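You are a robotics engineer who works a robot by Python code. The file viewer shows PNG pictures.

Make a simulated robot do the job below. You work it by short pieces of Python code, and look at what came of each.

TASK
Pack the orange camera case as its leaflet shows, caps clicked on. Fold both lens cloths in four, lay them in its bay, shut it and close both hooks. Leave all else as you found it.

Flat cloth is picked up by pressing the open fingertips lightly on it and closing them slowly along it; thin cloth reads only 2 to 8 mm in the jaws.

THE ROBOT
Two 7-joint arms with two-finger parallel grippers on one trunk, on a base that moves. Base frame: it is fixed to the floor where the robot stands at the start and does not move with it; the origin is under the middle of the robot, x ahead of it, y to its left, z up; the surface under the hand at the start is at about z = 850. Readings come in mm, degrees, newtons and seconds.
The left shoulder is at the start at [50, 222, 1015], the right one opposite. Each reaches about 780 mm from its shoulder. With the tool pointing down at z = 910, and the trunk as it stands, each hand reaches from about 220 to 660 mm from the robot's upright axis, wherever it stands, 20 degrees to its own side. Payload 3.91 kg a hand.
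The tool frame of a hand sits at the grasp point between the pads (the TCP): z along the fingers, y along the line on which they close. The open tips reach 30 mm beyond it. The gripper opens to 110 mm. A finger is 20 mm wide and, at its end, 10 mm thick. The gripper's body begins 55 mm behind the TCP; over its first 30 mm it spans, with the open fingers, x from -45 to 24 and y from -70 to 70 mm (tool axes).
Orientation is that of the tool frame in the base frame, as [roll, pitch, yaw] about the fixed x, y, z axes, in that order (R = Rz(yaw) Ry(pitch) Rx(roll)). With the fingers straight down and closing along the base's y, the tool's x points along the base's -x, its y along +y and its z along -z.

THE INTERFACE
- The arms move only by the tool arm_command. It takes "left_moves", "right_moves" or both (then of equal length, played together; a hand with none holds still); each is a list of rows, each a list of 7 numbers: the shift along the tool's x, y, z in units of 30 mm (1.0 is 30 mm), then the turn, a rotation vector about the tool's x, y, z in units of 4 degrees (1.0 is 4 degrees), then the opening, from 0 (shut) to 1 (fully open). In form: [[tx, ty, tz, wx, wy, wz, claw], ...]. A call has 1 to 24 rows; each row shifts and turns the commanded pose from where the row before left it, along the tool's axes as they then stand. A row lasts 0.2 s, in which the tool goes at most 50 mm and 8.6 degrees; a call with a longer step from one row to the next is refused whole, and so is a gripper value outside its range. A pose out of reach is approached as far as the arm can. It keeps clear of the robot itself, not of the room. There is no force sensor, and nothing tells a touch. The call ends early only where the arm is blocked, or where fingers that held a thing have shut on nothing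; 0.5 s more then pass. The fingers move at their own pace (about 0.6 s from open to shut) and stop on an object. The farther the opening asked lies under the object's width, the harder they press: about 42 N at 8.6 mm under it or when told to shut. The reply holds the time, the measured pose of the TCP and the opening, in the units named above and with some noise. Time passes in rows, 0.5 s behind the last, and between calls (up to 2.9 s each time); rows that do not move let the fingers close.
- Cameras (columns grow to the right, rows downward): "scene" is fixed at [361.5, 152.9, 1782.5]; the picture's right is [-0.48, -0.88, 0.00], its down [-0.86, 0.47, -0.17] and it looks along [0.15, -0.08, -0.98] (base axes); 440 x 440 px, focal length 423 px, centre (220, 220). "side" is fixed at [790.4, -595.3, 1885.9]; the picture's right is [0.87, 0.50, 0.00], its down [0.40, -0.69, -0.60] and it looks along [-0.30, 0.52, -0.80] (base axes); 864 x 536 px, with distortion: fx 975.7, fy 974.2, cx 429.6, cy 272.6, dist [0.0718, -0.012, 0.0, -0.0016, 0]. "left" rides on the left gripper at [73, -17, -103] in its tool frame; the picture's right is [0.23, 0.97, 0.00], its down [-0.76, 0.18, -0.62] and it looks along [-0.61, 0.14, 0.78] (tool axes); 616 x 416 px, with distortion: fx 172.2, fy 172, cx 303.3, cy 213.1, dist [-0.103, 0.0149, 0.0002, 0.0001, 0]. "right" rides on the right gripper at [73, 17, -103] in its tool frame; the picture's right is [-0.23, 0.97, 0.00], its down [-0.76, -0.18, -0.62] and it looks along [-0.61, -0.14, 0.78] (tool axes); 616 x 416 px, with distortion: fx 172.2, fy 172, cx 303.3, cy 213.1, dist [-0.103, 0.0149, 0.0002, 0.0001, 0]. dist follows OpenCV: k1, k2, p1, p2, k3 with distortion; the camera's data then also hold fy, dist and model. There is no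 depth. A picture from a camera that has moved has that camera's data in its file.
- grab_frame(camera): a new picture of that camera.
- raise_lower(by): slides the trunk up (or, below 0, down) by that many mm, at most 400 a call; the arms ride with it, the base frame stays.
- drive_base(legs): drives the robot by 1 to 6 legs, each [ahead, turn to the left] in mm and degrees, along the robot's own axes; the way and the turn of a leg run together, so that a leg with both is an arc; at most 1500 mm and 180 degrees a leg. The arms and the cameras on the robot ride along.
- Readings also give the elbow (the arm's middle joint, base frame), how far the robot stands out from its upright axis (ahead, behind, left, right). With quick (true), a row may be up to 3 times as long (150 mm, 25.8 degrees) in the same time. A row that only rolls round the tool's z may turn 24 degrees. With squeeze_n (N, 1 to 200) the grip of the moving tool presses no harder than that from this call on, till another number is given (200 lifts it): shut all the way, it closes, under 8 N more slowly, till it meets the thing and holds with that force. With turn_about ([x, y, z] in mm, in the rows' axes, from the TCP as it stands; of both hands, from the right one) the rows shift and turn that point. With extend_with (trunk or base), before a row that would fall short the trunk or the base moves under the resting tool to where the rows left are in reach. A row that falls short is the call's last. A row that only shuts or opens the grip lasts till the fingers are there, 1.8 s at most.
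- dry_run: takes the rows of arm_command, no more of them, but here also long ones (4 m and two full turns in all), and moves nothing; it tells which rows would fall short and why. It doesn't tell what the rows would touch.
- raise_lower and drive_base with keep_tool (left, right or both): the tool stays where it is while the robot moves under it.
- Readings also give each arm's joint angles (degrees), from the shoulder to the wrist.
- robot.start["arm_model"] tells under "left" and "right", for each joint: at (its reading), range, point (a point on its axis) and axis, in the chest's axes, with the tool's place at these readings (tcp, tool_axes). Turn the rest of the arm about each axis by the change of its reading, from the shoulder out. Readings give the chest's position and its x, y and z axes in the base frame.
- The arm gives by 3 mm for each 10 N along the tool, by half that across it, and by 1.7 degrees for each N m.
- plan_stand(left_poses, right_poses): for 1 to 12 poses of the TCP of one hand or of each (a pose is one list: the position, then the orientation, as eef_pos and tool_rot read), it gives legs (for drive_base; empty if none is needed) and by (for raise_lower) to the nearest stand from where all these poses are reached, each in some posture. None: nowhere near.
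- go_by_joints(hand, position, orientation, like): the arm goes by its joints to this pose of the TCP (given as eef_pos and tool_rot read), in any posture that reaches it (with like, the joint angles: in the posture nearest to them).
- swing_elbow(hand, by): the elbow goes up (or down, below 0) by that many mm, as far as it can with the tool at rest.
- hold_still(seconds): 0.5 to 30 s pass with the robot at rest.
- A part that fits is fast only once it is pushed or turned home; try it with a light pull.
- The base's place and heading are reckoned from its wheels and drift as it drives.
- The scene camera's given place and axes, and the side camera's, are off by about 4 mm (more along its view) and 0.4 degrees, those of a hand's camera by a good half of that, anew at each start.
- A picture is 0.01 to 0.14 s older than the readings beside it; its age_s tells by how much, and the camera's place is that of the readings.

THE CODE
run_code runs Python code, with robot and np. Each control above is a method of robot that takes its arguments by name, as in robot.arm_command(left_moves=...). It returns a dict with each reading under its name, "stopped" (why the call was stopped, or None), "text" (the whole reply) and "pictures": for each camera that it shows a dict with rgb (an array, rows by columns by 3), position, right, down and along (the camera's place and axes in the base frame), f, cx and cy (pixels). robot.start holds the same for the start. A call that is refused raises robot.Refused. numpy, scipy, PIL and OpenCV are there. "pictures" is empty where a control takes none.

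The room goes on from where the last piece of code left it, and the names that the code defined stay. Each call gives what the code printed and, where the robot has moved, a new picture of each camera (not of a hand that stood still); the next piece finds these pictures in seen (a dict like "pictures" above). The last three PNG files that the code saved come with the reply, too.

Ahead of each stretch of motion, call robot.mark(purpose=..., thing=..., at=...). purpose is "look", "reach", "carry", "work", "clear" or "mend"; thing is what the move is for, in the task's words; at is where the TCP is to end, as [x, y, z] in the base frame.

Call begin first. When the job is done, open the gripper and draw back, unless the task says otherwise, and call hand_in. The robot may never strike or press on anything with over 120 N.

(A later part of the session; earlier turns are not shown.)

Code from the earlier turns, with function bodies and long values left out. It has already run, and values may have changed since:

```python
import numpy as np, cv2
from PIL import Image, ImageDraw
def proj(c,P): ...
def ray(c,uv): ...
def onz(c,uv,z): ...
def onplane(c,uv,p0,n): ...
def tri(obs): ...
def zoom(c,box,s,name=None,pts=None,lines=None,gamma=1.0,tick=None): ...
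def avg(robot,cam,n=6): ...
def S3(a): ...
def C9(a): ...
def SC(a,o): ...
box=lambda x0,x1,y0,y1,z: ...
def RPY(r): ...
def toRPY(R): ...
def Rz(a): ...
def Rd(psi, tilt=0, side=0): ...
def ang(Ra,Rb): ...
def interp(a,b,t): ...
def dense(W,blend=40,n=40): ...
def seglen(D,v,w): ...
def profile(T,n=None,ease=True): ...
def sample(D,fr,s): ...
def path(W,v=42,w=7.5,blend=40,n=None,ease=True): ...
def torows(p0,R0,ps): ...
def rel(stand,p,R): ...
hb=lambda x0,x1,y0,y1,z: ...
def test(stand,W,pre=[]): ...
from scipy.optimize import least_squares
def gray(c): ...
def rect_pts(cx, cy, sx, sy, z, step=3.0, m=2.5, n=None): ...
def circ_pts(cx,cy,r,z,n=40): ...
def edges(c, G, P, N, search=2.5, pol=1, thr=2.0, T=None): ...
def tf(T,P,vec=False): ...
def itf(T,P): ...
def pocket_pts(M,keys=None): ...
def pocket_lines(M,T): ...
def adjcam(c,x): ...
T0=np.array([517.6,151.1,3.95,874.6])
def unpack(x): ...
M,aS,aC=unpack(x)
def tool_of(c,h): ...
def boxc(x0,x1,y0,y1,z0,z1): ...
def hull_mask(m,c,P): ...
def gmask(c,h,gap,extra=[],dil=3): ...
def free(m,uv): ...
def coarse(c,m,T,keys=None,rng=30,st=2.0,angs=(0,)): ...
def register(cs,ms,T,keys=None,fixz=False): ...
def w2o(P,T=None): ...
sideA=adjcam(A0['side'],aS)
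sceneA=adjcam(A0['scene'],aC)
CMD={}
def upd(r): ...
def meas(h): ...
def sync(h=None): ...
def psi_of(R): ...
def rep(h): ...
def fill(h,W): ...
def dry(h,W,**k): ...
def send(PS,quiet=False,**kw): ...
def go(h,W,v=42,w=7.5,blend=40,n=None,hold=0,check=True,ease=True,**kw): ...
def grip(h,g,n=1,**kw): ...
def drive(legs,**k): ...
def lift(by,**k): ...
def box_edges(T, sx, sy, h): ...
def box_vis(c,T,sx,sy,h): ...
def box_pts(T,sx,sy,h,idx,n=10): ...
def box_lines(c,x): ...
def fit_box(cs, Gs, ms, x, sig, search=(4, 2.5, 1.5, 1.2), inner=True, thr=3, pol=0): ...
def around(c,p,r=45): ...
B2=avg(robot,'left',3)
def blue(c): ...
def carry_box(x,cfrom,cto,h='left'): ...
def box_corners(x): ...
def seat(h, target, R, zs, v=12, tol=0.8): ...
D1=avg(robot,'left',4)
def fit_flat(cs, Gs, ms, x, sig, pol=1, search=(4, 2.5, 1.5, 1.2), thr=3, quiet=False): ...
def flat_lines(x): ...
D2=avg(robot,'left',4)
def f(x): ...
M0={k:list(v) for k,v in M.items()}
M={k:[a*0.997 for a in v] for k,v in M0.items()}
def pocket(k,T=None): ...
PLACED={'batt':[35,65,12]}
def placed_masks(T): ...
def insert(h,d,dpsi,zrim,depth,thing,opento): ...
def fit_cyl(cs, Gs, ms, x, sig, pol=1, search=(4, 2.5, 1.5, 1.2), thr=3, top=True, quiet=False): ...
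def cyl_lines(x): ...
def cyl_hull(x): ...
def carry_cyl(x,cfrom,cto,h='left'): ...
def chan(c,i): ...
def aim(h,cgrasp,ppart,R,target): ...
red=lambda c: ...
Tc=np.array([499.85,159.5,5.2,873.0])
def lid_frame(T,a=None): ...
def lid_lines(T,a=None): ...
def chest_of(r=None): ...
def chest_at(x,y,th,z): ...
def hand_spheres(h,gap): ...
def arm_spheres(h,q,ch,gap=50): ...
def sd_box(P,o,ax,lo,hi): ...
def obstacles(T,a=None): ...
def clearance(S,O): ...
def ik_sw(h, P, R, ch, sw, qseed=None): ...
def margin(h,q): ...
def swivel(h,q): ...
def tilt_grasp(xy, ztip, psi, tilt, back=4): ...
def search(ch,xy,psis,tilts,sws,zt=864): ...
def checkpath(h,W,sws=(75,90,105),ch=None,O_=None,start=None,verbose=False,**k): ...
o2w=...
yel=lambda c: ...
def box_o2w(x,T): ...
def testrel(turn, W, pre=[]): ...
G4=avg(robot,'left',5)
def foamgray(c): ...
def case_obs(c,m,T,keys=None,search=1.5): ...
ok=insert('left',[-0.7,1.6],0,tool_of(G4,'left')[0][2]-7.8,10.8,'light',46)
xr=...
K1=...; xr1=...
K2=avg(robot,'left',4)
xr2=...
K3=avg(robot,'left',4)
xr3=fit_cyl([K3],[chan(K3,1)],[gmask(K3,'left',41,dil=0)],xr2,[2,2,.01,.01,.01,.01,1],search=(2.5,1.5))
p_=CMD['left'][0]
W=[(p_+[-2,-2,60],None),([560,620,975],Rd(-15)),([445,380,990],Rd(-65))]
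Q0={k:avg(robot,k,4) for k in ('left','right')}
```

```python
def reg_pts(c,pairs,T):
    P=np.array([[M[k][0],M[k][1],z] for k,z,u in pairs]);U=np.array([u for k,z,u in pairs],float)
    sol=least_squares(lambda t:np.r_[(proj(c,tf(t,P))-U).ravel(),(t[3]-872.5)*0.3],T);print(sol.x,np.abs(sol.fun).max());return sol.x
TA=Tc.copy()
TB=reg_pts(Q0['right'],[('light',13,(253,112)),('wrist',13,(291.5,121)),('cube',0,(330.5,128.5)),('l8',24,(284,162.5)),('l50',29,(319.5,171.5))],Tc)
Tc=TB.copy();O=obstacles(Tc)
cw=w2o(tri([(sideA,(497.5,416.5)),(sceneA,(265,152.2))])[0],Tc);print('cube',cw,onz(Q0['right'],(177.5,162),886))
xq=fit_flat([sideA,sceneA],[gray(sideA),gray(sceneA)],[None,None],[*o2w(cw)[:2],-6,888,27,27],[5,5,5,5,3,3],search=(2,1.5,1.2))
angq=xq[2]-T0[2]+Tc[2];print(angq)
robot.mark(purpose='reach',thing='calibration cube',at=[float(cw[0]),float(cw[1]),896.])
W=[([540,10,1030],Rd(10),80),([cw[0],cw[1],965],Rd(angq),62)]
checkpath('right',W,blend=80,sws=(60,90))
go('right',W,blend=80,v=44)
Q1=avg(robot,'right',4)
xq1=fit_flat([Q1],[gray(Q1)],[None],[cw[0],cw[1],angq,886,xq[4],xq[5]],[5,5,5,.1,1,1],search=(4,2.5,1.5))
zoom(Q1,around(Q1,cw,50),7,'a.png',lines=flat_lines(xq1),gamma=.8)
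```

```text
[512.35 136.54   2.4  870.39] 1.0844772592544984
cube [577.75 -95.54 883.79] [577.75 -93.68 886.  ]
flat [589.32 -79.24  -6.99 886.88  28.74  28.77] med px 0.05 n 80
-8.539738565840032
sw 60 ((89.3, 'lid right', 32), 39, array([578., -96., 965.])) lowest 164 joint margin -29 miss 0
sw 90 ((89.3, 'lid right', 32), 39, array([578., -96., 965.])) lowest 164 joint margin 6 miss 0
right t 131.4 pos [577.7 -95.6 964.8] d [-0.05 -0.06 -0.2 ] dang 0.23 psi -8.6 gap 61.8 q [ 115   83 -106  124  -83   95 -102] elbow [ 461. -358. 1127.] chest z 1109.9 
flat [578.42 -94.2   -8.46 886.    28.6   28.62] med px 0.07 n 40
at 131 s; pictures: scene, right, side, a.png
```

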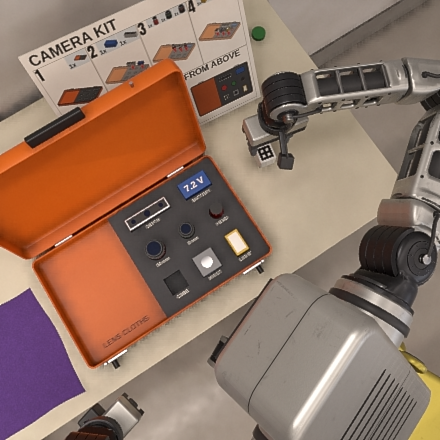

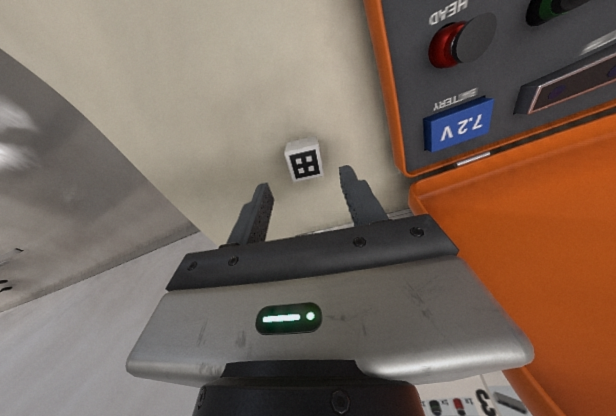

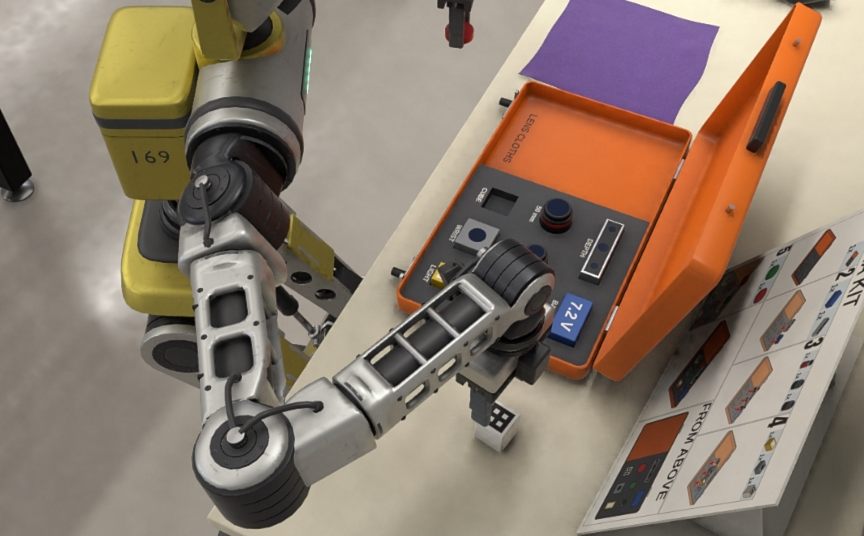

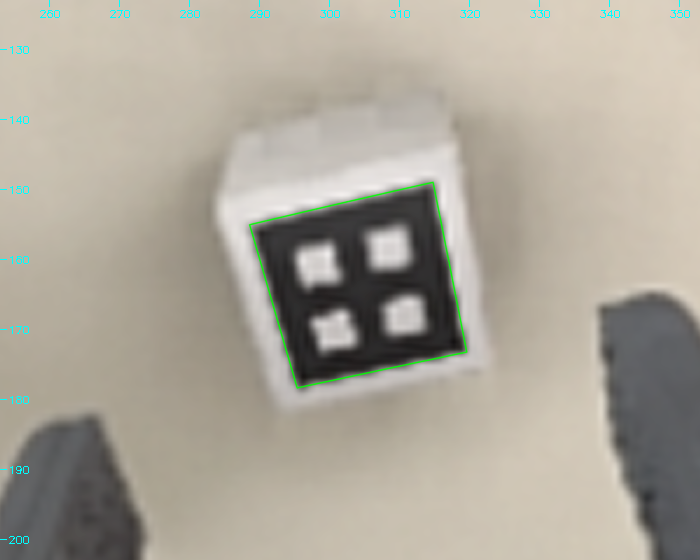

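```python
go('right',[([xq1[0],xq1[1],935],Rd(xq1[2]),56),([xq1[0],xq1[1],897],None,56)],v=30,blend=20)
Q2=avg(robot,'right',4)
xq2=fit_flat([Q1,Q2],[gray(Q1),gray(Q2)],[None,None],xq1,[5,5,5,10,3,3],search=(2.5,1.5,1.2))
print(tool_of(Q2,'right')[0]);assert np.abs(xq2[:2]-tool_of(Q2,'right')[0][:2]).max()<4
grip('right',26)
Q3=avg(robot,'right',4)
xq3=fit_flat([Q3],[gray(Q3)],[None],xq2,[3,3,3,.01,.01,.01],search=(2.5,1.5,1.2))
xk=np.r_[xq3[:4],37,37,37]
zoom(Q3,around(Q3,cw,60),6,'c.png',lines=box_lines(Q3,xk),gamma=.8)
pk=pocket('cube');pk[2]=xq3[3]-37+23.5
for ps in (Tc[2],Tc[2]+90):
    Rp=Rd(ps)
    tp=aim('right',Q3,[xk[0],xk[1],xk[3]-37],Rp,pk+[0,0,8])
    W=[(CMD['right'][0]+[-2,2,75],None),([480,80,985],Rd((ps+xq1[2])/2)),([tp[0],tp[1]-3,975],Rp),(tp,None)]
    if dry('right',W,blend=45): break
print(tp)
robot.mark(purpose='carry',thing='calibration cube',at=[float(tp[0]),float(tp[1]),908.])
go('right',W,blend=45,v=42)
Q4=avg(robot,'right',5)
xg=carry_box(xk,Q3,Q4,'right')
xe=fit_flat([Q4],[gray(Q4)],[None],np.r_[xg[:4],xq3[4:]],[3,3,3,.01,.01,.01],search=(1.5,1.2));print(xg)
zoom(Q4,(100,100,420,280),4,'a.png',lines=box_lines(Q4,xg)+pocket_lines(M,Tc),gamma=.6)
```

```text
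right t 132.5 pos [578.3 -94.6 897. ] d [-0.12 -0.4   0.  ] dang 0.27 psi -8.6 gap 56.7 q [ 105   83 -111  125  -92   84 -101] elbow [ 463. -357. 1117.] chest z 1109.9 
flat [578.29 -94.13  -8.33 886.36  28.54  28.56] med px 0.06 n 80
[578.22 -94.51 897.06]
right t 133.0 pos [578.3 -94.5 896.9] d [-0.12 -0.3  -0.1 ] dang 0.27 psi -8.6 gap 36.7 q [ 105   83 -111  125  -92   84 -101] elbow [ 463. -357. 1117.] chest z 1109.9 
flat [578.5  -93.56  -8.23 886.36  28.54  28.56] med px 0.05 n 40
dry: every row is in reach
[432.44 213.56 928.47]
right t 135.8 pos [432.4 214.2 928.7] d [-0.04  0.64  0.23] dang 0.22 psi 2.5 gap 36.7 q [ 106   15 -105  108  -78   75  -64] elbow [ 550.  -41. 1187.] chest z 1110.2 
flat [432.36 215.25   2.83 917.92  28.54  28.56] med px 0.05 n 40
[432.31 215.25   2.87 917.92  37.    37.    37.  ]
at 136 s; pictures: scene, right, side, c.png, a.png
```

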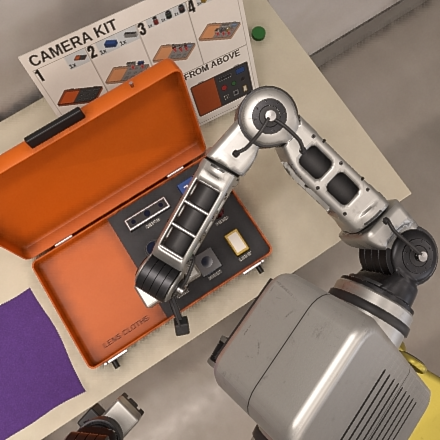

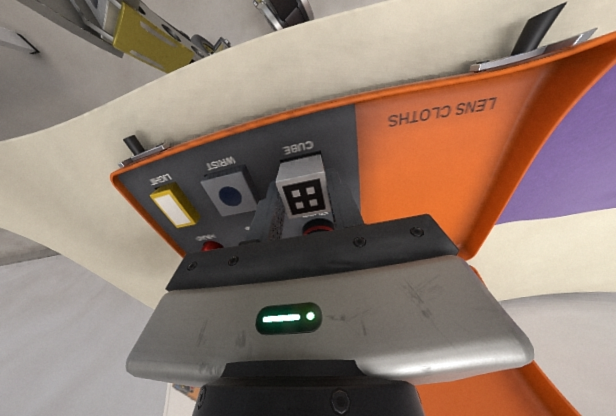

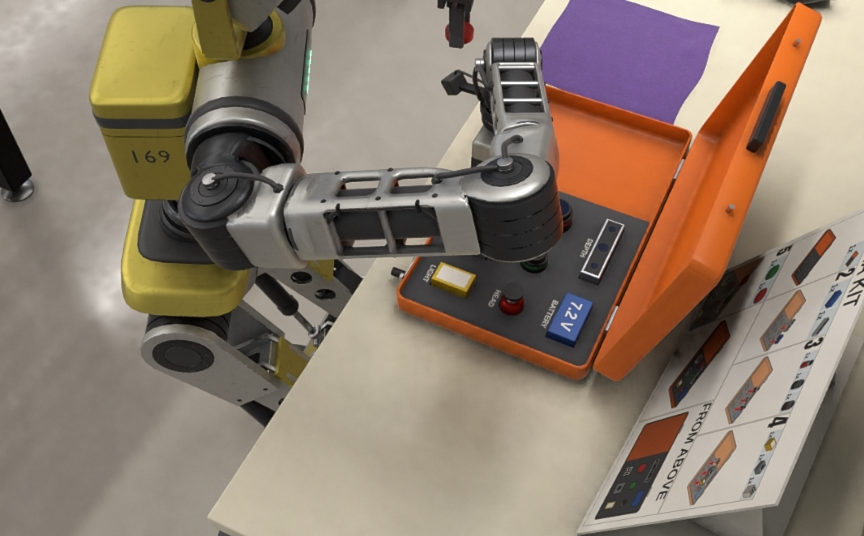

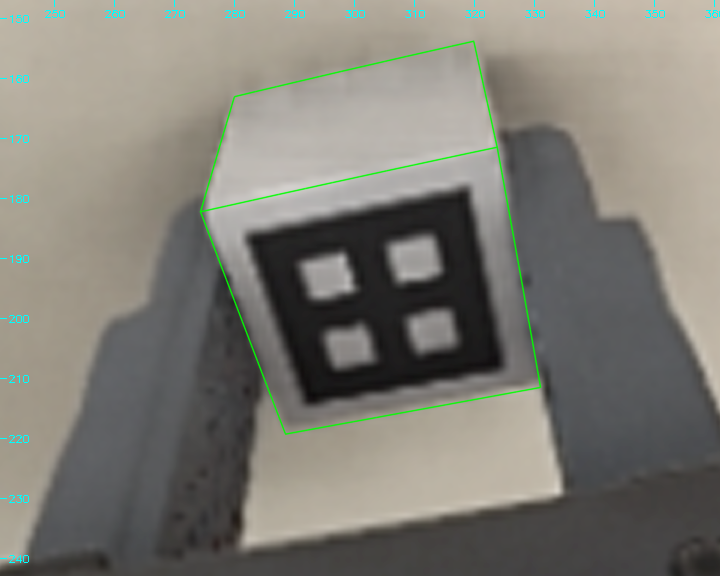

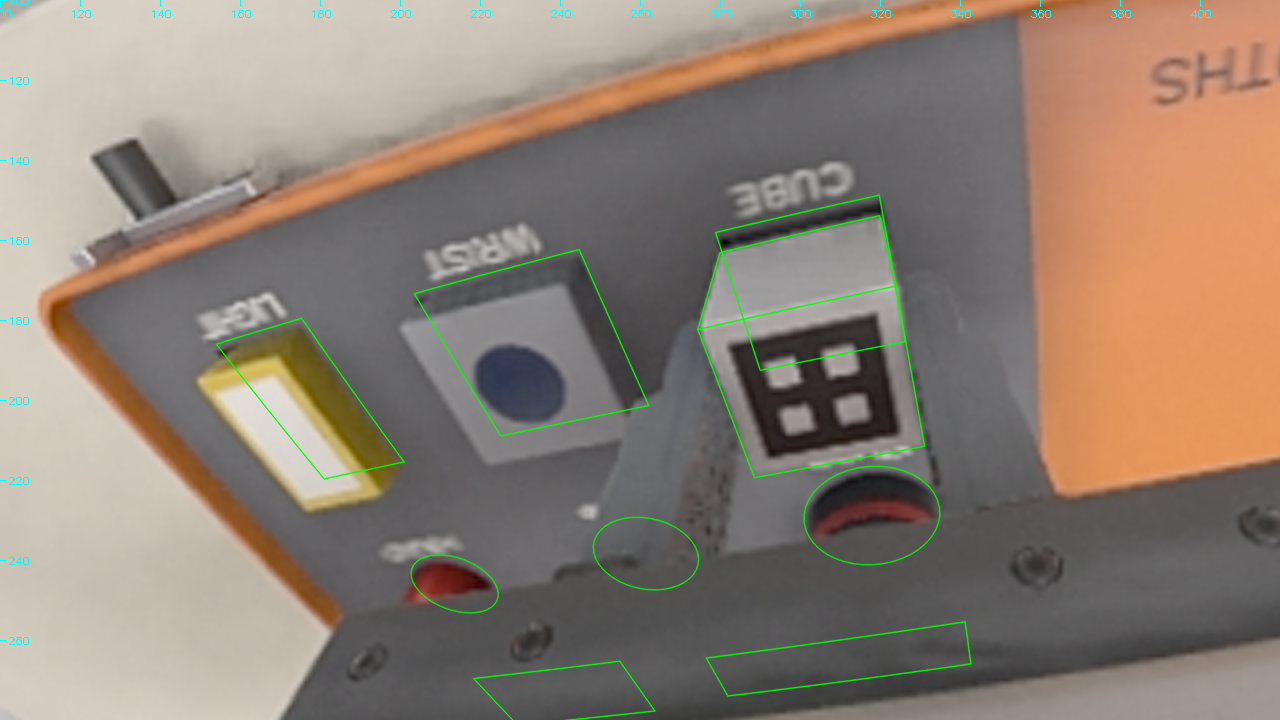

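```python
def tops(T): return [tf(T,boxc(-a/2,a/2,-b/2,b/2,6,h)+[M[k][0],M[k][1],0]) if len(M[k])==4 else tf(T,np.vstack([circ_pts(M[k][0],M[k][1],a/2,z)[0] for z in (6,h)])) for k,(a,b,h) in PLACED.items()]
m=gmask(Q4,'right',37,[box_corners(xg)]+tops(Tc),dil=0)
for z0,fx in ((872.8,True),(872.8,False)):
    Te,e,n=register([Q4],[m],np.r_[Tc[:3],z0],fixz=fx);d=pocket('cube',Te)[:2]-xg[:2];print(Te,e,n,'err',d,Te[2]-xg[2],'height',xg[3]-xg[6]-Te[3])
zoom(Q4,(140,130,360,260),6,'a.png',lines=box_lines(Q4,xg)+pocket_lines(M,Te),gamma=.6)
zoom(Q4,(260,135,345,200),10,'b.png',gamma=.6)
```

```text
[512.98 137.48   2.42 872.8 ] 0.19276724429242165 96 err [0.83 0.29] -0.4473874142986016 height 8.123044472324636
[512.73 137.77   2.4  873.4 ] 0.16331022107507503 96 err [0.62 0.6 ] -0.4691661517373462 height 7.5226889112360595
at 136 s; pictures: a.png, b.png
```

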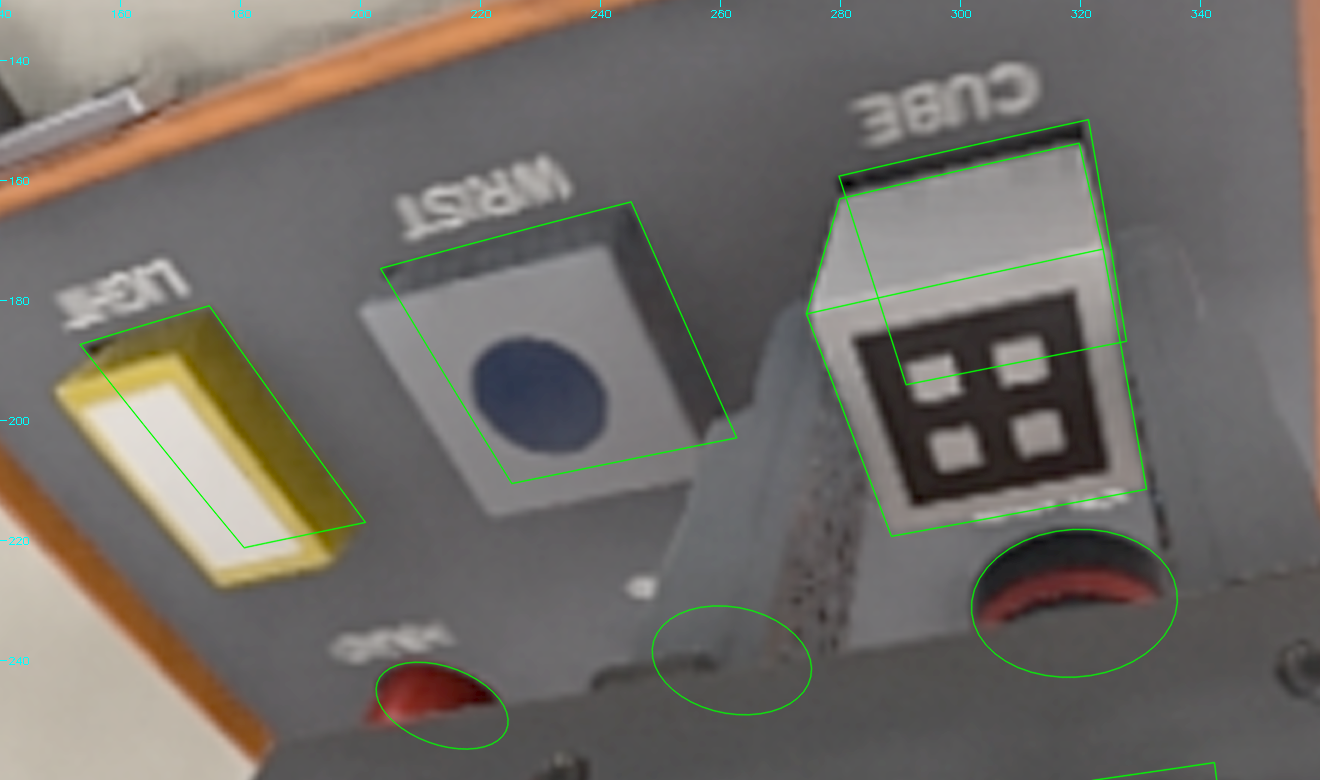

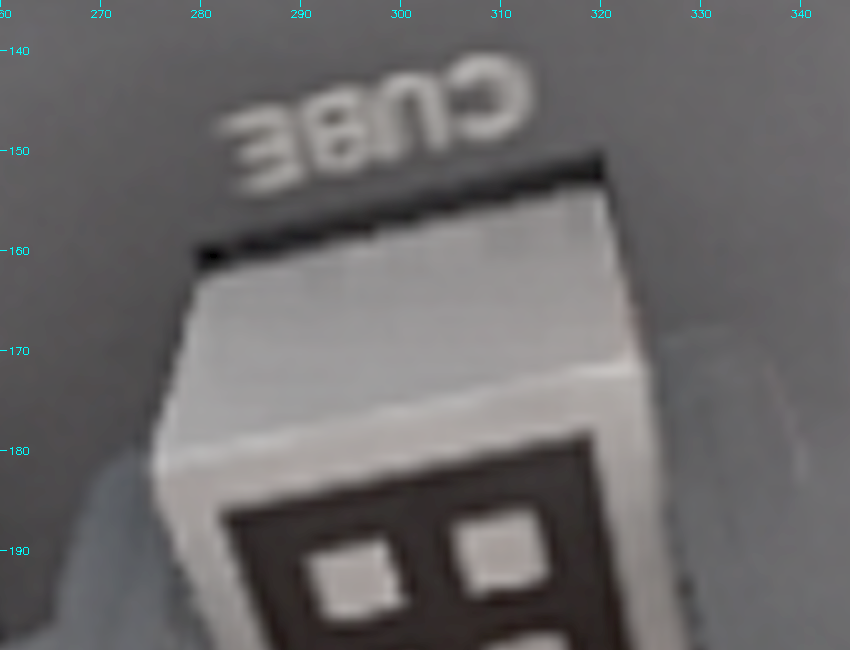

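```python
ok=insert('right',[0.8,0.1],-0.2,tool_of(Q4,'right')[0][2]-7.8,12.8,'calibration cube',54)
PLACED['cube']=[37,37,25]
Tc=np.array([512.8,137.4,2.4,873.0]);O=obstacles(Tc)
gc=w2o(onz(sceneA,(258.4,33),860),Tc);print(gc)
for ps,tl in ((0,6),(30,8),(60,8),(60,12),(88,8),(88,12)):
    P,R=tilt_grasp(gc[:2],850.5,ps,tl,back=-8)
    for sw in (90,):
        q=ik_sw('right',P,R,chest_of(),sw,[100,60,-100,40,-80,80,-60])
        print(ps,tl,None if q is None else (clearance(arm_spheres('right',q,chest_of(),56),O),q.round()))
Q5=avg(robot,'right',3);zoom(Q5,(240,120,380,250),5,'a.png',gamma=.7)
```

```text
right t 137.0 pos [433.  213.3 914.8] d [-0.24 -0.36  0.07] dang 0.33 psi 2.5 gap 36.7 q [ 105   15 -106  108  -80   74  -63] elbow [ 552.  -39. 1180.] chest z 1110.2 
right t 137.4 pos [432.9 213.4 907.9] d [-0.34 -0.26 -0.03] dang 0.30 psi 2.4 gap 36.7 q [ 104   15 -107  108  -81   74  -63] elbow [ 552.  -38. 1176.] chest z 1110.2 
right t 138.0 pos [432.8 213.4 907.8] d [-0.44 -0.26 -0.13] dang 0.25 psi 2.4 gap 53.7 q [ 104   14 -107  108  -81   74  -63] elbow [ 552.  -38. 1176.] chest z 1110.2 
[ 848.19 -245.19  858.4 ]
0 6 ((13.1, 'leaflet', 15), array([  82.,   60.,  -85.,   38.,  -92.,   80., -173.]))
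30 8 ((16.3, 'leaflet', 33), array([ 82.,  61., -84.,  38., -88.,  79., 155.]))
60 8 ((30.9, 'leaflet', 33), array([ 83.,  56., -85.,  27., -84.,  82., 119.]))
60 12 ((36.9, 'leaflet', 32), array([ 82.,  60., -84.,  31., -81.,  80., 119.]))
88 8 None
88 12 None
at 138 s; pictures: scene, right, side, a.png
```

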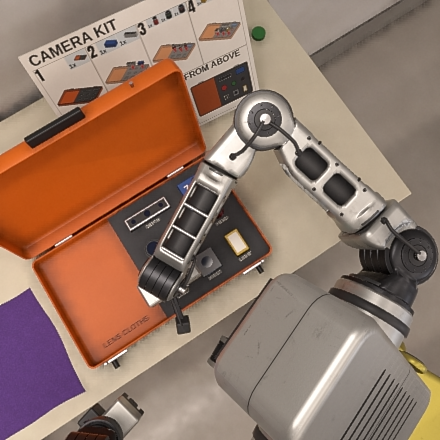

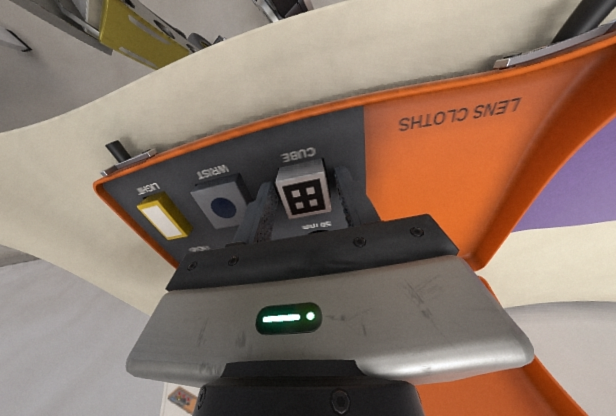

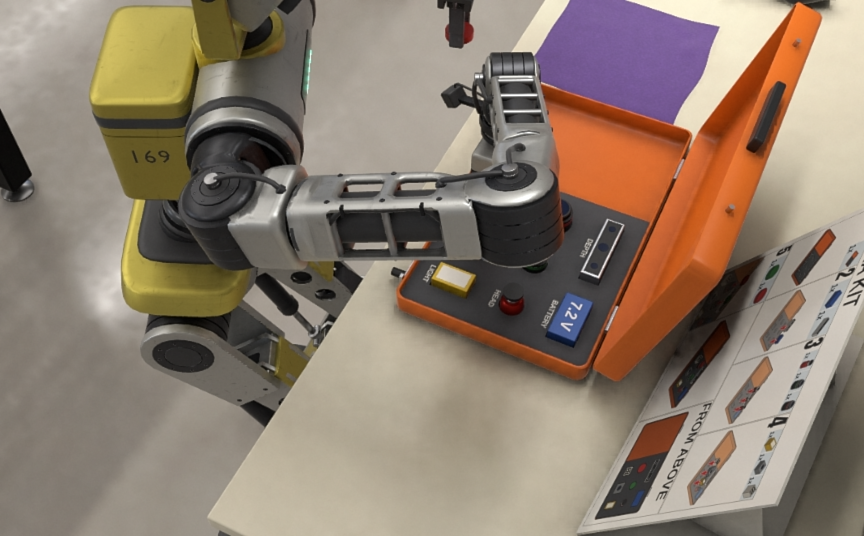

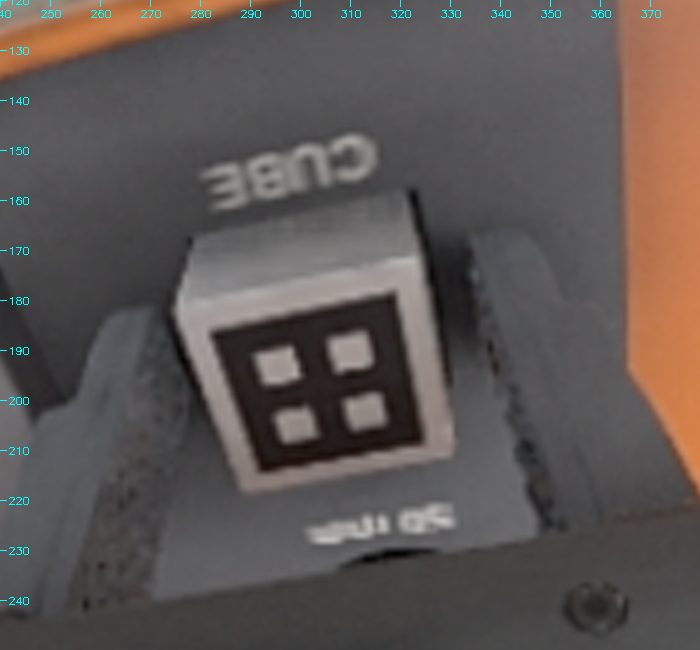

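```python
for ps,tl in ((-5,8),(-10,5),(-110,-10),(-120,-10),(-130,-10),(-140,-10),(-150,-10),(-130,-14),(-140,-14),(-150,-14)):
    P,R=tilt_grasp(gc[:2],850.5,ps,tl,back=-8)
    o_=[]
    for dz in (0,45):
        q=ik_sw('right',P+[-5*(dz>0),-20*(dz>0),dz],R,chest_of(),90,[85,60,-85,40,-85,80,-60])
        o_.append(None if q is None else (clearance(arm_spheres('right',q,chest_of(),56),O),q.round()))
    print(ps,tl,o_)
lf=O['leaflet'];c_=lambda a,b:lf[0]+a*lf[1][0]+b*lf[1][2]
zoom(Q0['right'],(100,170,260,330),6,'a.png',lines=[[c_(0,-137),c_(330,-137),c_(330,292)],[c_(0,-137),c_(0,292)]],pts=[gc])
```

```text
-5 8 [((12.5, 'leaflet', 15), array([  82.,   62.,  -84.,   44.,  -94.,   78., -165.])), ((15.6, 'leaflet', 35), array([  91.,   65.,  -91.,   45.,  -92.,   83., -166.]))]
-10 5 [((9.5, 'leaflet', 15), array([  83.,   58.,  -85.,   35.,  -93.,   81., -164.])), ((18.4, 'leaflet', 35), array([  91.,   61.,  -91.,   37.,  -91.,   86., -165.]))]
-110 -10 [((37.1, 'strut', 41), array([ 83.,  54., -85.,  21., -81.,  83., -76.])), ((38.6, 'leaflet', 41), array([ 91.,  57., -90.,  22., -80.,  88., -76.]))]
-120 -10 [((34.5, 'leaflet', 18), array([ 82.,  58., -85.,  29., -82.,  81., -61.])), ((47.8, 'leaflet', 41), array([ 91.,  61., -90.,  30., -81.,  86., -62.]))]
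-130 -10 [((26.2, 'leaflet', 19), array([ 82.,  61., -84.,  35., -84.,  79., -48.])), ((42.0, 'leaflet', 18), array([ 91.,  63., -91.,  35., -82.,  84., -49.]))]
-140 -10 [((19.7, 'leaflet', 19), array([ 81.,  62., -84.,  39., -86.,  78., -36.])), ((34.3, 'leaflet', 18), array([ 91.,  65., -91.,  40., -84.,  82., -37.]))]
-150 -10 [((16.1, 'leaflet', 19), array([ 81.,  64., -84.,  42., -88.,  77., -23.])), ((28.3, 'leaflet', 18), array([ 91.,  66., -91.,  43., -86.,  81., -25.]))]
-130 -14 [((31.8, 'leaflet', 18), array([ 80.,  64., -83.,  39., -81.,  76., -48.])), ((47.8, 'leaflet', 18), array([ 90.,  67., -90.,  40., -79.,  81., -49.]))]
-140 -14 [((23.9, 'leaflet', 19), array([ 80.,  66., -82.,  45., -84.,  74., -35.])), ((39.2, 'leaflet', 18), array([ 90.,  69., -90.,  45., -82.,  79., -36.]))]
-150 -14 [((17.2, 'leaflet', 19), array([ 79.,  68., -82.,  49., -87.,  73., -22.])), ((31.6, 'leaflet', 18), array([ 90.,  70., -90.,  49., -84.,  77., -23.]))]
at 138 s; pictures: a.png
```

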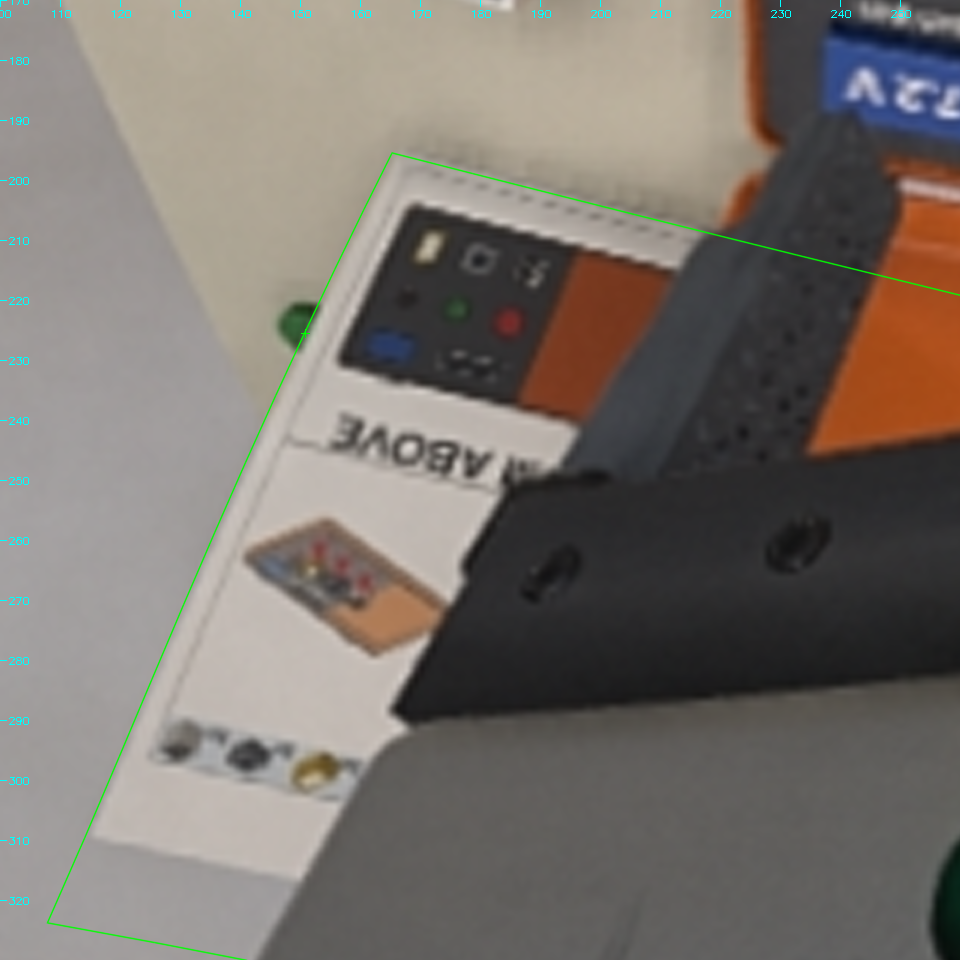

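```python
Pg,Rg=tilt_grasp(gc[:2],850.5,-130,-12,back=-7)
robot.mark(purpose='reach',thing='green cap',at=[float(v) for v in Pg])
W=[(CMD['right'][0]+[0,-2,72],None),([520,-20,990],Rd(-45,-3)),([670,-275,975],Rd(-105,-9)),([800,-300,950],Rg,58),(Pg+[-5,-14,45],Rg,58)]
checkpath('right',W+[(Pg,Rg)],blend=50,sws=(70,90))
if dry('right',W+[(Pg,Rg)],blend=50):
    go('right',W,blend=50,v=46,w=8.2)
    U1=avg(robot,'right',4)
    xg1=fit_cyl([U1],[chan(U1,0)],[gmask(U1,'right',58,dil=1)],[gc[0],gc[1],849.3,16.3,858.5,16.3,9],[8,8,.3,1,.5,1,1],search=(7,4,2.5,1.5))
    zoom(U1,around(U1,[gc[0],gc[1],855],50),7,'a.png',lines=cyl_lines(xg1),gamma=.8)
```

```text
sw 70 ((28.5, 'leaflet', 19), 39, array([ 846., -248.,  882.])) lowest 73 joint margin -113 miss 0
sw 90 ((28.5, 'leaflet', 19), 39, array([ 846., -248.,  882.])) lowest 73 joint margin -105 miss 0
dry: every row is in reach
right t 142.7 pos [ 839.9 -262.3  926.7] d [-1.07 -0.47 -0.22] dang 0.14 psi -130.0 gap 56.7 q [ 102   64 -116   39  -66   77  -49] elbow [ 527. -283. 1132.] chest z 1109.3 
cyl [ 853.04 -247.38  849.39   16.76  858.25   16.67    9.  ] med px 0.12 n 60
at 143 s; pictures: scene, right, side, a.png
```

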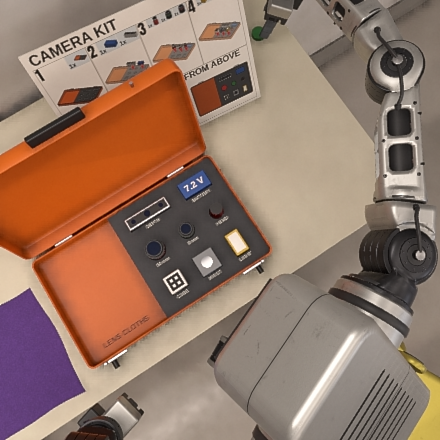

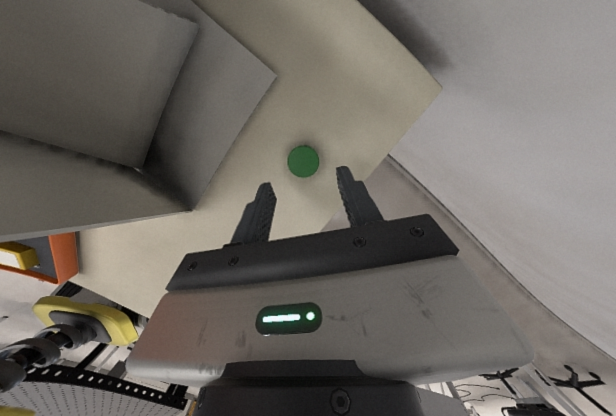

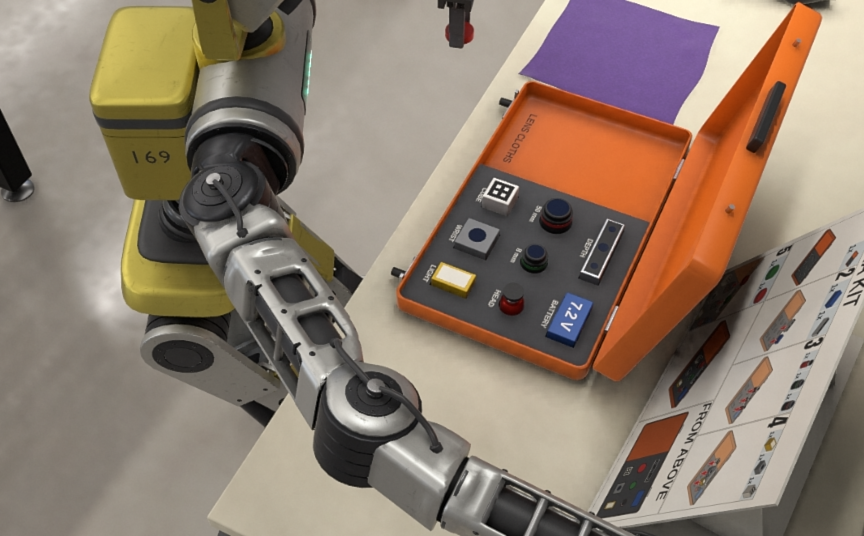

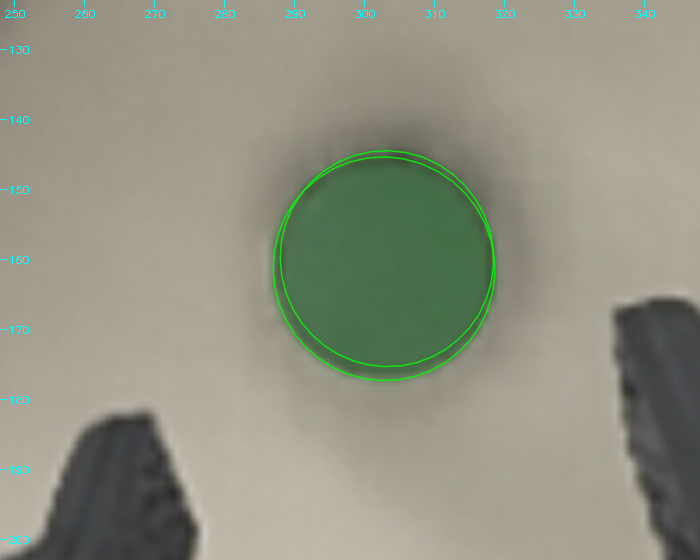

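```python
Pg,Rg=tilt_grasp(xg1[:2],850.3,-130,-12,back=-7);Pg+=[0.7,0.2,0]
go('right',[(Pg+[0,0,18],Rg,52),(Pg,Rg,52)],v=20,blend=12)
U2=avg(robot,'right',4)
xg2=fit_cyl([U1,U2],[chan(U1,0),chan(U2,0)],[gmask(U1,'right',58,dil=1),gmask(U2,'right',52,dil=1)],xg1,[5,5,2,.5,2,.5,1],search=(2.5,1.5,1.2))
assert np.abs(xg2[:2]-xg1[:2]).max()<2
grip('right',22)
U3=avg(robot,'right',4)
grn=lambda c:chan(c,1)-chan(c,0)
xg3=fit_cyl([U3],[grn(U3)],[gmask(U3,'right',33,dil=0)],xg2,[2,2,.01,.01,.01,.01,1],search=(2.5,1.5),pol=-1,thr=1.5)
p,R=tool_of(U3,'right');print('cap in tool',R.T@(xg3[:3]-p))
zoom(U3,around(U3,[xg2[0],xg2[1],855],50),7,'a.png',lines=cyl_lines(xg3),gamma=.8)
# where the lenses stand, by the fixed cameras
Ss=adjcam(avg(robot,'side',8),aS);Sc=adjcam(avg(robot,'scene',8),aC)
LT={}
for k,h_,r_ in (('l8',24,10.6),('l50',29,14.5)):
    w_=tf(T0,[M0[k][0],M0[k][1],h_])
    xt=fit_flat([Ss,Sc],[blue(Ss),blue(Sc)],[None,None],[w_[0],w_[1],0,w_[2],r_],[5,5,.01,5,2],pol=-1,search=(2,1.5,1.2),thr=1)
    LT[k]=itf(T0,[xt[0],xt[1],xt[3]]);print(k,LT[k],M0[k])
```

```text
right t 143.7 pos [ 851.1 -250.   881.6] d [-0.42 -0.18 -0.12] dang 0.24 psi -130.1 gap 52.1 q [  93   59 -114   32  -62   73  -52] elbow [ 541. -260. 1110.] chest z 1109.3 
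cyl [ 852.67 -247.56  845.91   17.03  854.72   17.14    9.  ] med px 0.12 n 118
right t 144.3 pos [ 851.1 -250.1  881.5] d [-0.42 -0.28 -0.22] dang 0.16 psi -130.1 gap 32.7 q [  93   59 -114   32  -62   73  -52] elbow [ 541. -260. 1110.] chest z 1109.3 
cyl [ 853.07 -248.35  845.91   17.02  854.71   17.14    9.  ] med px 0.29 n 39
cap in tool [-4.99  0.63 35.46]
flat [523.1  154.79   0.   898.47  10.45] med px 0.17 n 96
l8 [ 5.74  3.3  23.87] [5.35, 3.4, 18]
flat [517.7  232.78   0.   904.05  14.47] med px 0.16 n 96
l50 [ 5.72 81.47 29.45] [5.35, 81.6, 22]
at 144 s; pictures: scene, right, side, a.png
```

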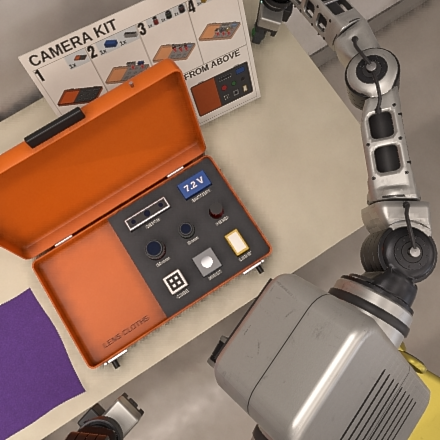

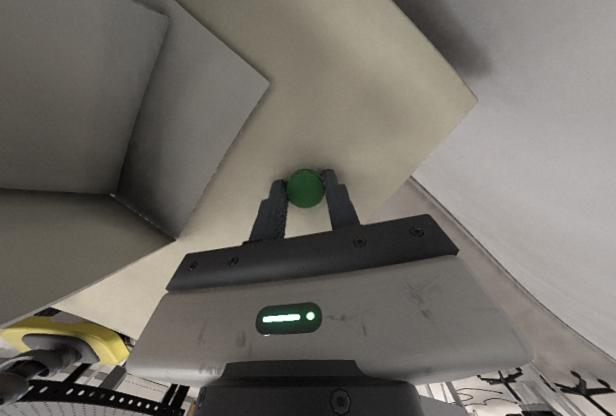

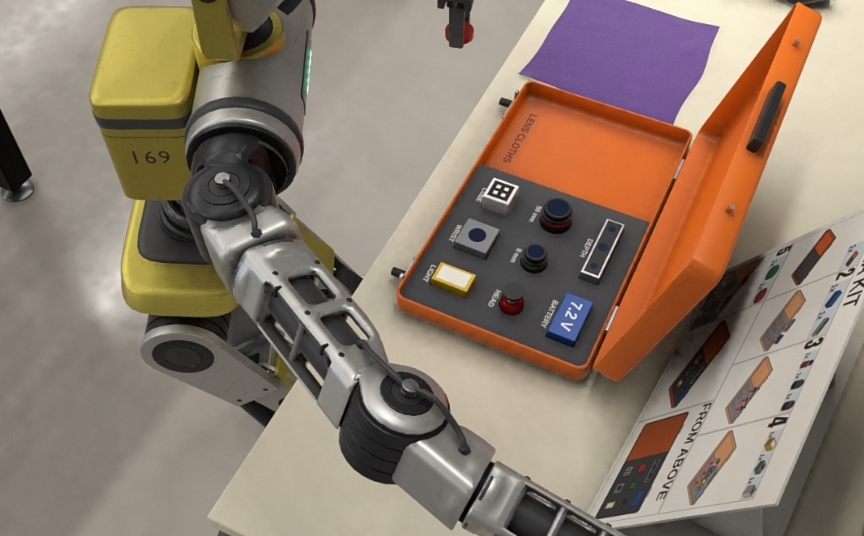

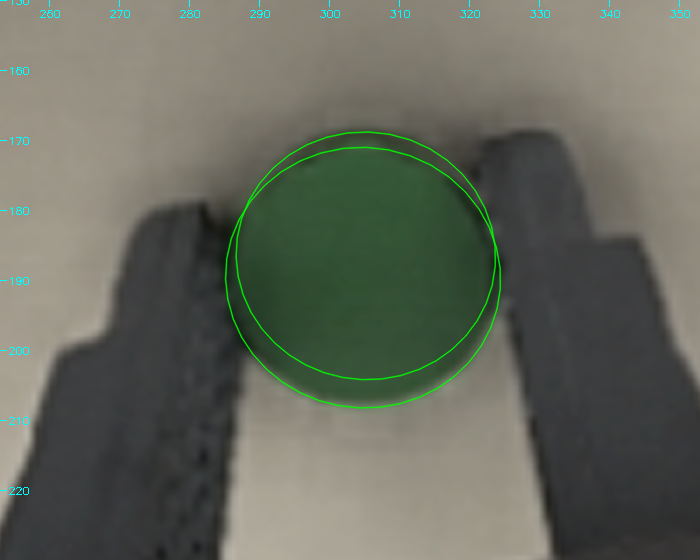

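```python
xg3=fit_cyl([U3],[grn(U3)],[gmask(U3,'right',33,dil=0)],[853.3,-247.5,849.3,16.5,858.3,16.5,9],[3,3,.01,.2,.01,.2,1],search=(2.5,1.5),pol=-1,thr=1.5)
p,R=tool_of(U3,'right');print('cap in tool',R.T@(xg3[:3]-p))
l8=tf(Tc,LT['l8']*0.997);Rp=Rd(-100,-12)
tp=aim('right',U3,xg3[:3],Rp,l8+[0,0,20]);print(tp)
robot.mark(purpose='carry',thing='green cap',at=[float(tp[0]),float(tp[1]),float(tp[2]-27)])
p_=CMD['right'][0]
W=[(p_+[-4,-12,45],None),([800,-300,955],None),([660,-265,975],Rd(-120,-12)),([540,20,990],Rd(-104,-12)),([tp[0],tp[1],980],Rp),(tp,None)]
checkpath('right',W,blend=45,sws=(70,90))
go('right',W,blend=45,v=44)
U4=avg(robot,'right',5);U4s=adjcam(avg(robot,'side',5),aS);U4c=adjcam(avg(robot,'scene',5),aC)
xg=carry_cyl(xg3,U3,U4,'right')
m=gmask(U4,'right',33,[cyl_hull(xg)]+tops(Tc),dil=0)
Te,e,n=register([U4],[m],Tc);print(Te,e,n,'err',tf(Te,LT['l8']*.997)-xg[:3])
zoom(U4,(150,40,470,260),4,'a.png',lines=cyl_lines(xg)+pocket_lines(M,Te)+flat_lines(np.array([*tf(Te,LT['l8']*.997)[:2],0,Te[3]+23.8,13.2])),gamma=.6)
```

```text
cyl [ 852.97 -247.64  849.3    16.26  858.3    16.2     9.  ] med px 0.25 n 41
cap in tool [-3.84  0.09 32.24]
[517.79 138.04 949.14]
sw 70 ((33.5, 'leaflet', 18), 0, array([ 850., -254.,  899.])) lowest 89 joint margin -114 miss 0
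sw 90 ((33.4, 'leaflet', 18), 0, array([ 850., -254.,  899.])) lowest 89 joint margin -111 miss 0
right t 148.3 pos [517.7 137.9 948.4] d [-0.09 -0.14 -0.74] dang 0.16 psi -99.9 gap 32.7 q [ 113   41 -111  120  -82   66   24] elbow [ 555. -180. 1196.] chest z 1109.3 
[513.78 136.8    2.59 872.39] 0.09269734486598201 135 err [  1.14  -0.52 -20.1 ]
at 148 s; pictures: scene, right, side, a.png
```

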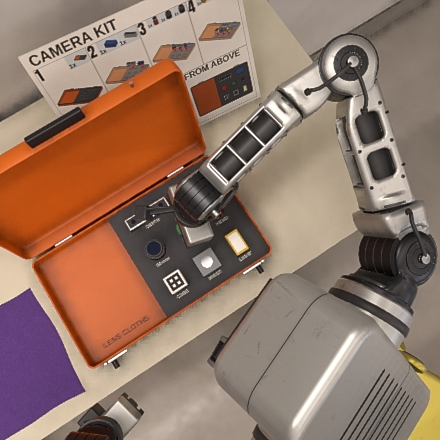

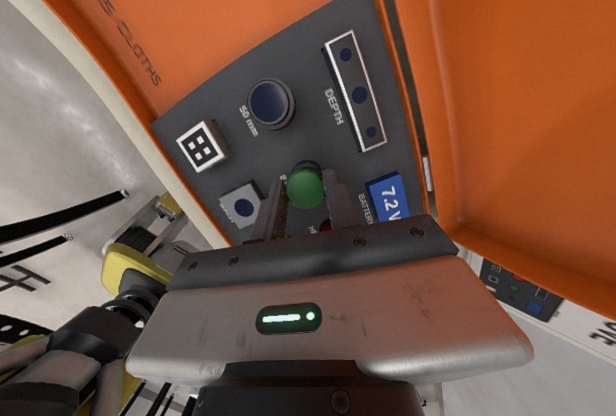

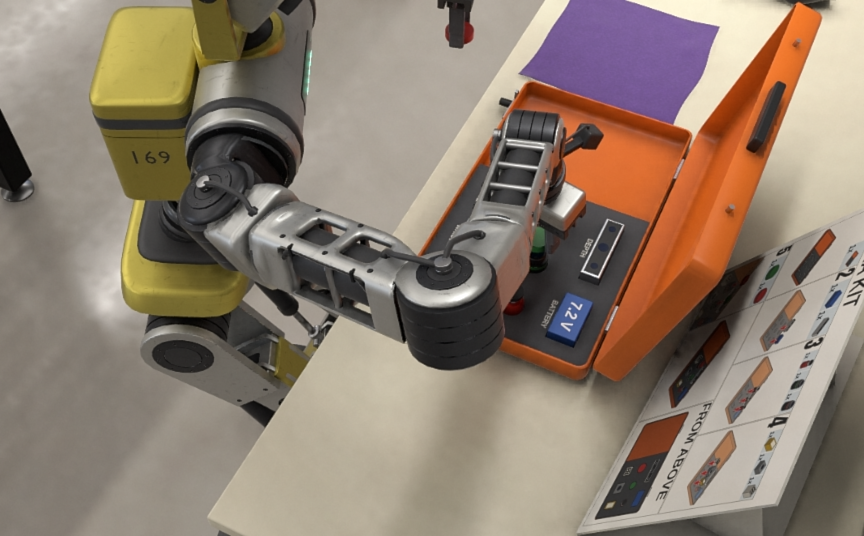

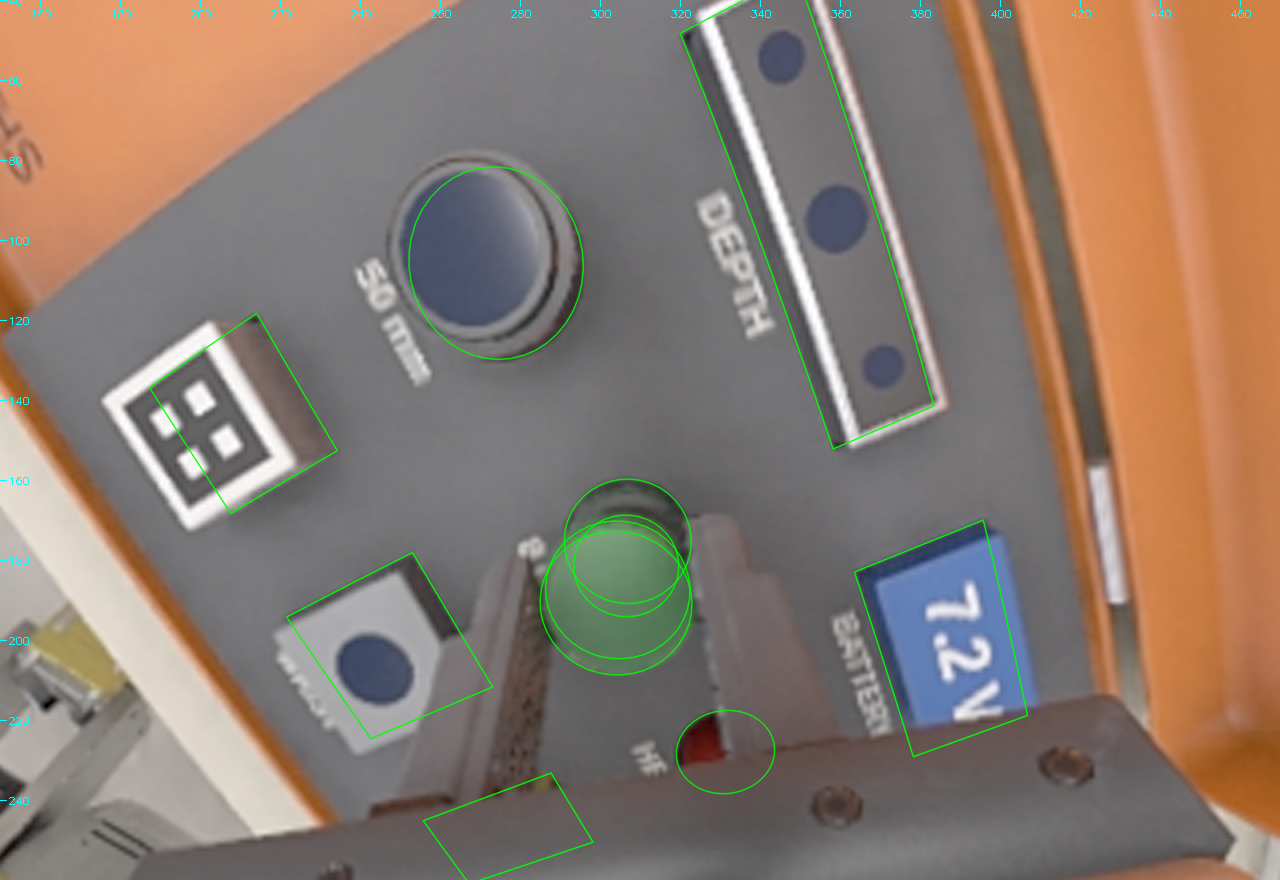

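```python
xe=fit_cyl([U4],[grn(U4)],[gmask(U4,'right',33,dil=0)],xg,[3,3,.01,.2,.01,.2,1],search=(2.5,1.5),pol=-1,thr=1.5);print(xg)
w_=tf(Te,LT['l50']*.997)
xt=fit_flat([U4],[blue(U4)],[None],[w_[0],w_[1],0,w_[2],14.5],[5,5,.01,.3,2],pol=-1,search=(2,1.5,1.2),thr=1);print('pred',w_)
xgw=xe.copy();xgw[:3]=o2w(xe[:3],Te);xgw[4]=xgw[2]+9
ims=[zoom(U4,(275,150,335,215),9,lines=cyl_lines(xe),gamma=.6),zoom(U4s,(515,215,560,280),9,lines=cyl_lines(xgw),gamma=.6),zoom(U4c,(165,205,205,248.4),13.5,lines=cyl_lines(xgw),gamma=.6)]
Image.fromarray(np.hstack([i[:585] for i in ims])).save('a.png')
```

```text
cyl [518.15 141.26 916.29  16.28 925.29  16.23   9.  ] med px 0.27 n 41
[518.21 140.88 916.29  16.26 925.29  16.2    9.  ]
flat [516.26 218.15  -0.   901.75  14.93] med px 0.17 n 47
pred [515.8  218.21 901.75]
at 148 s; pictures: a.png
```

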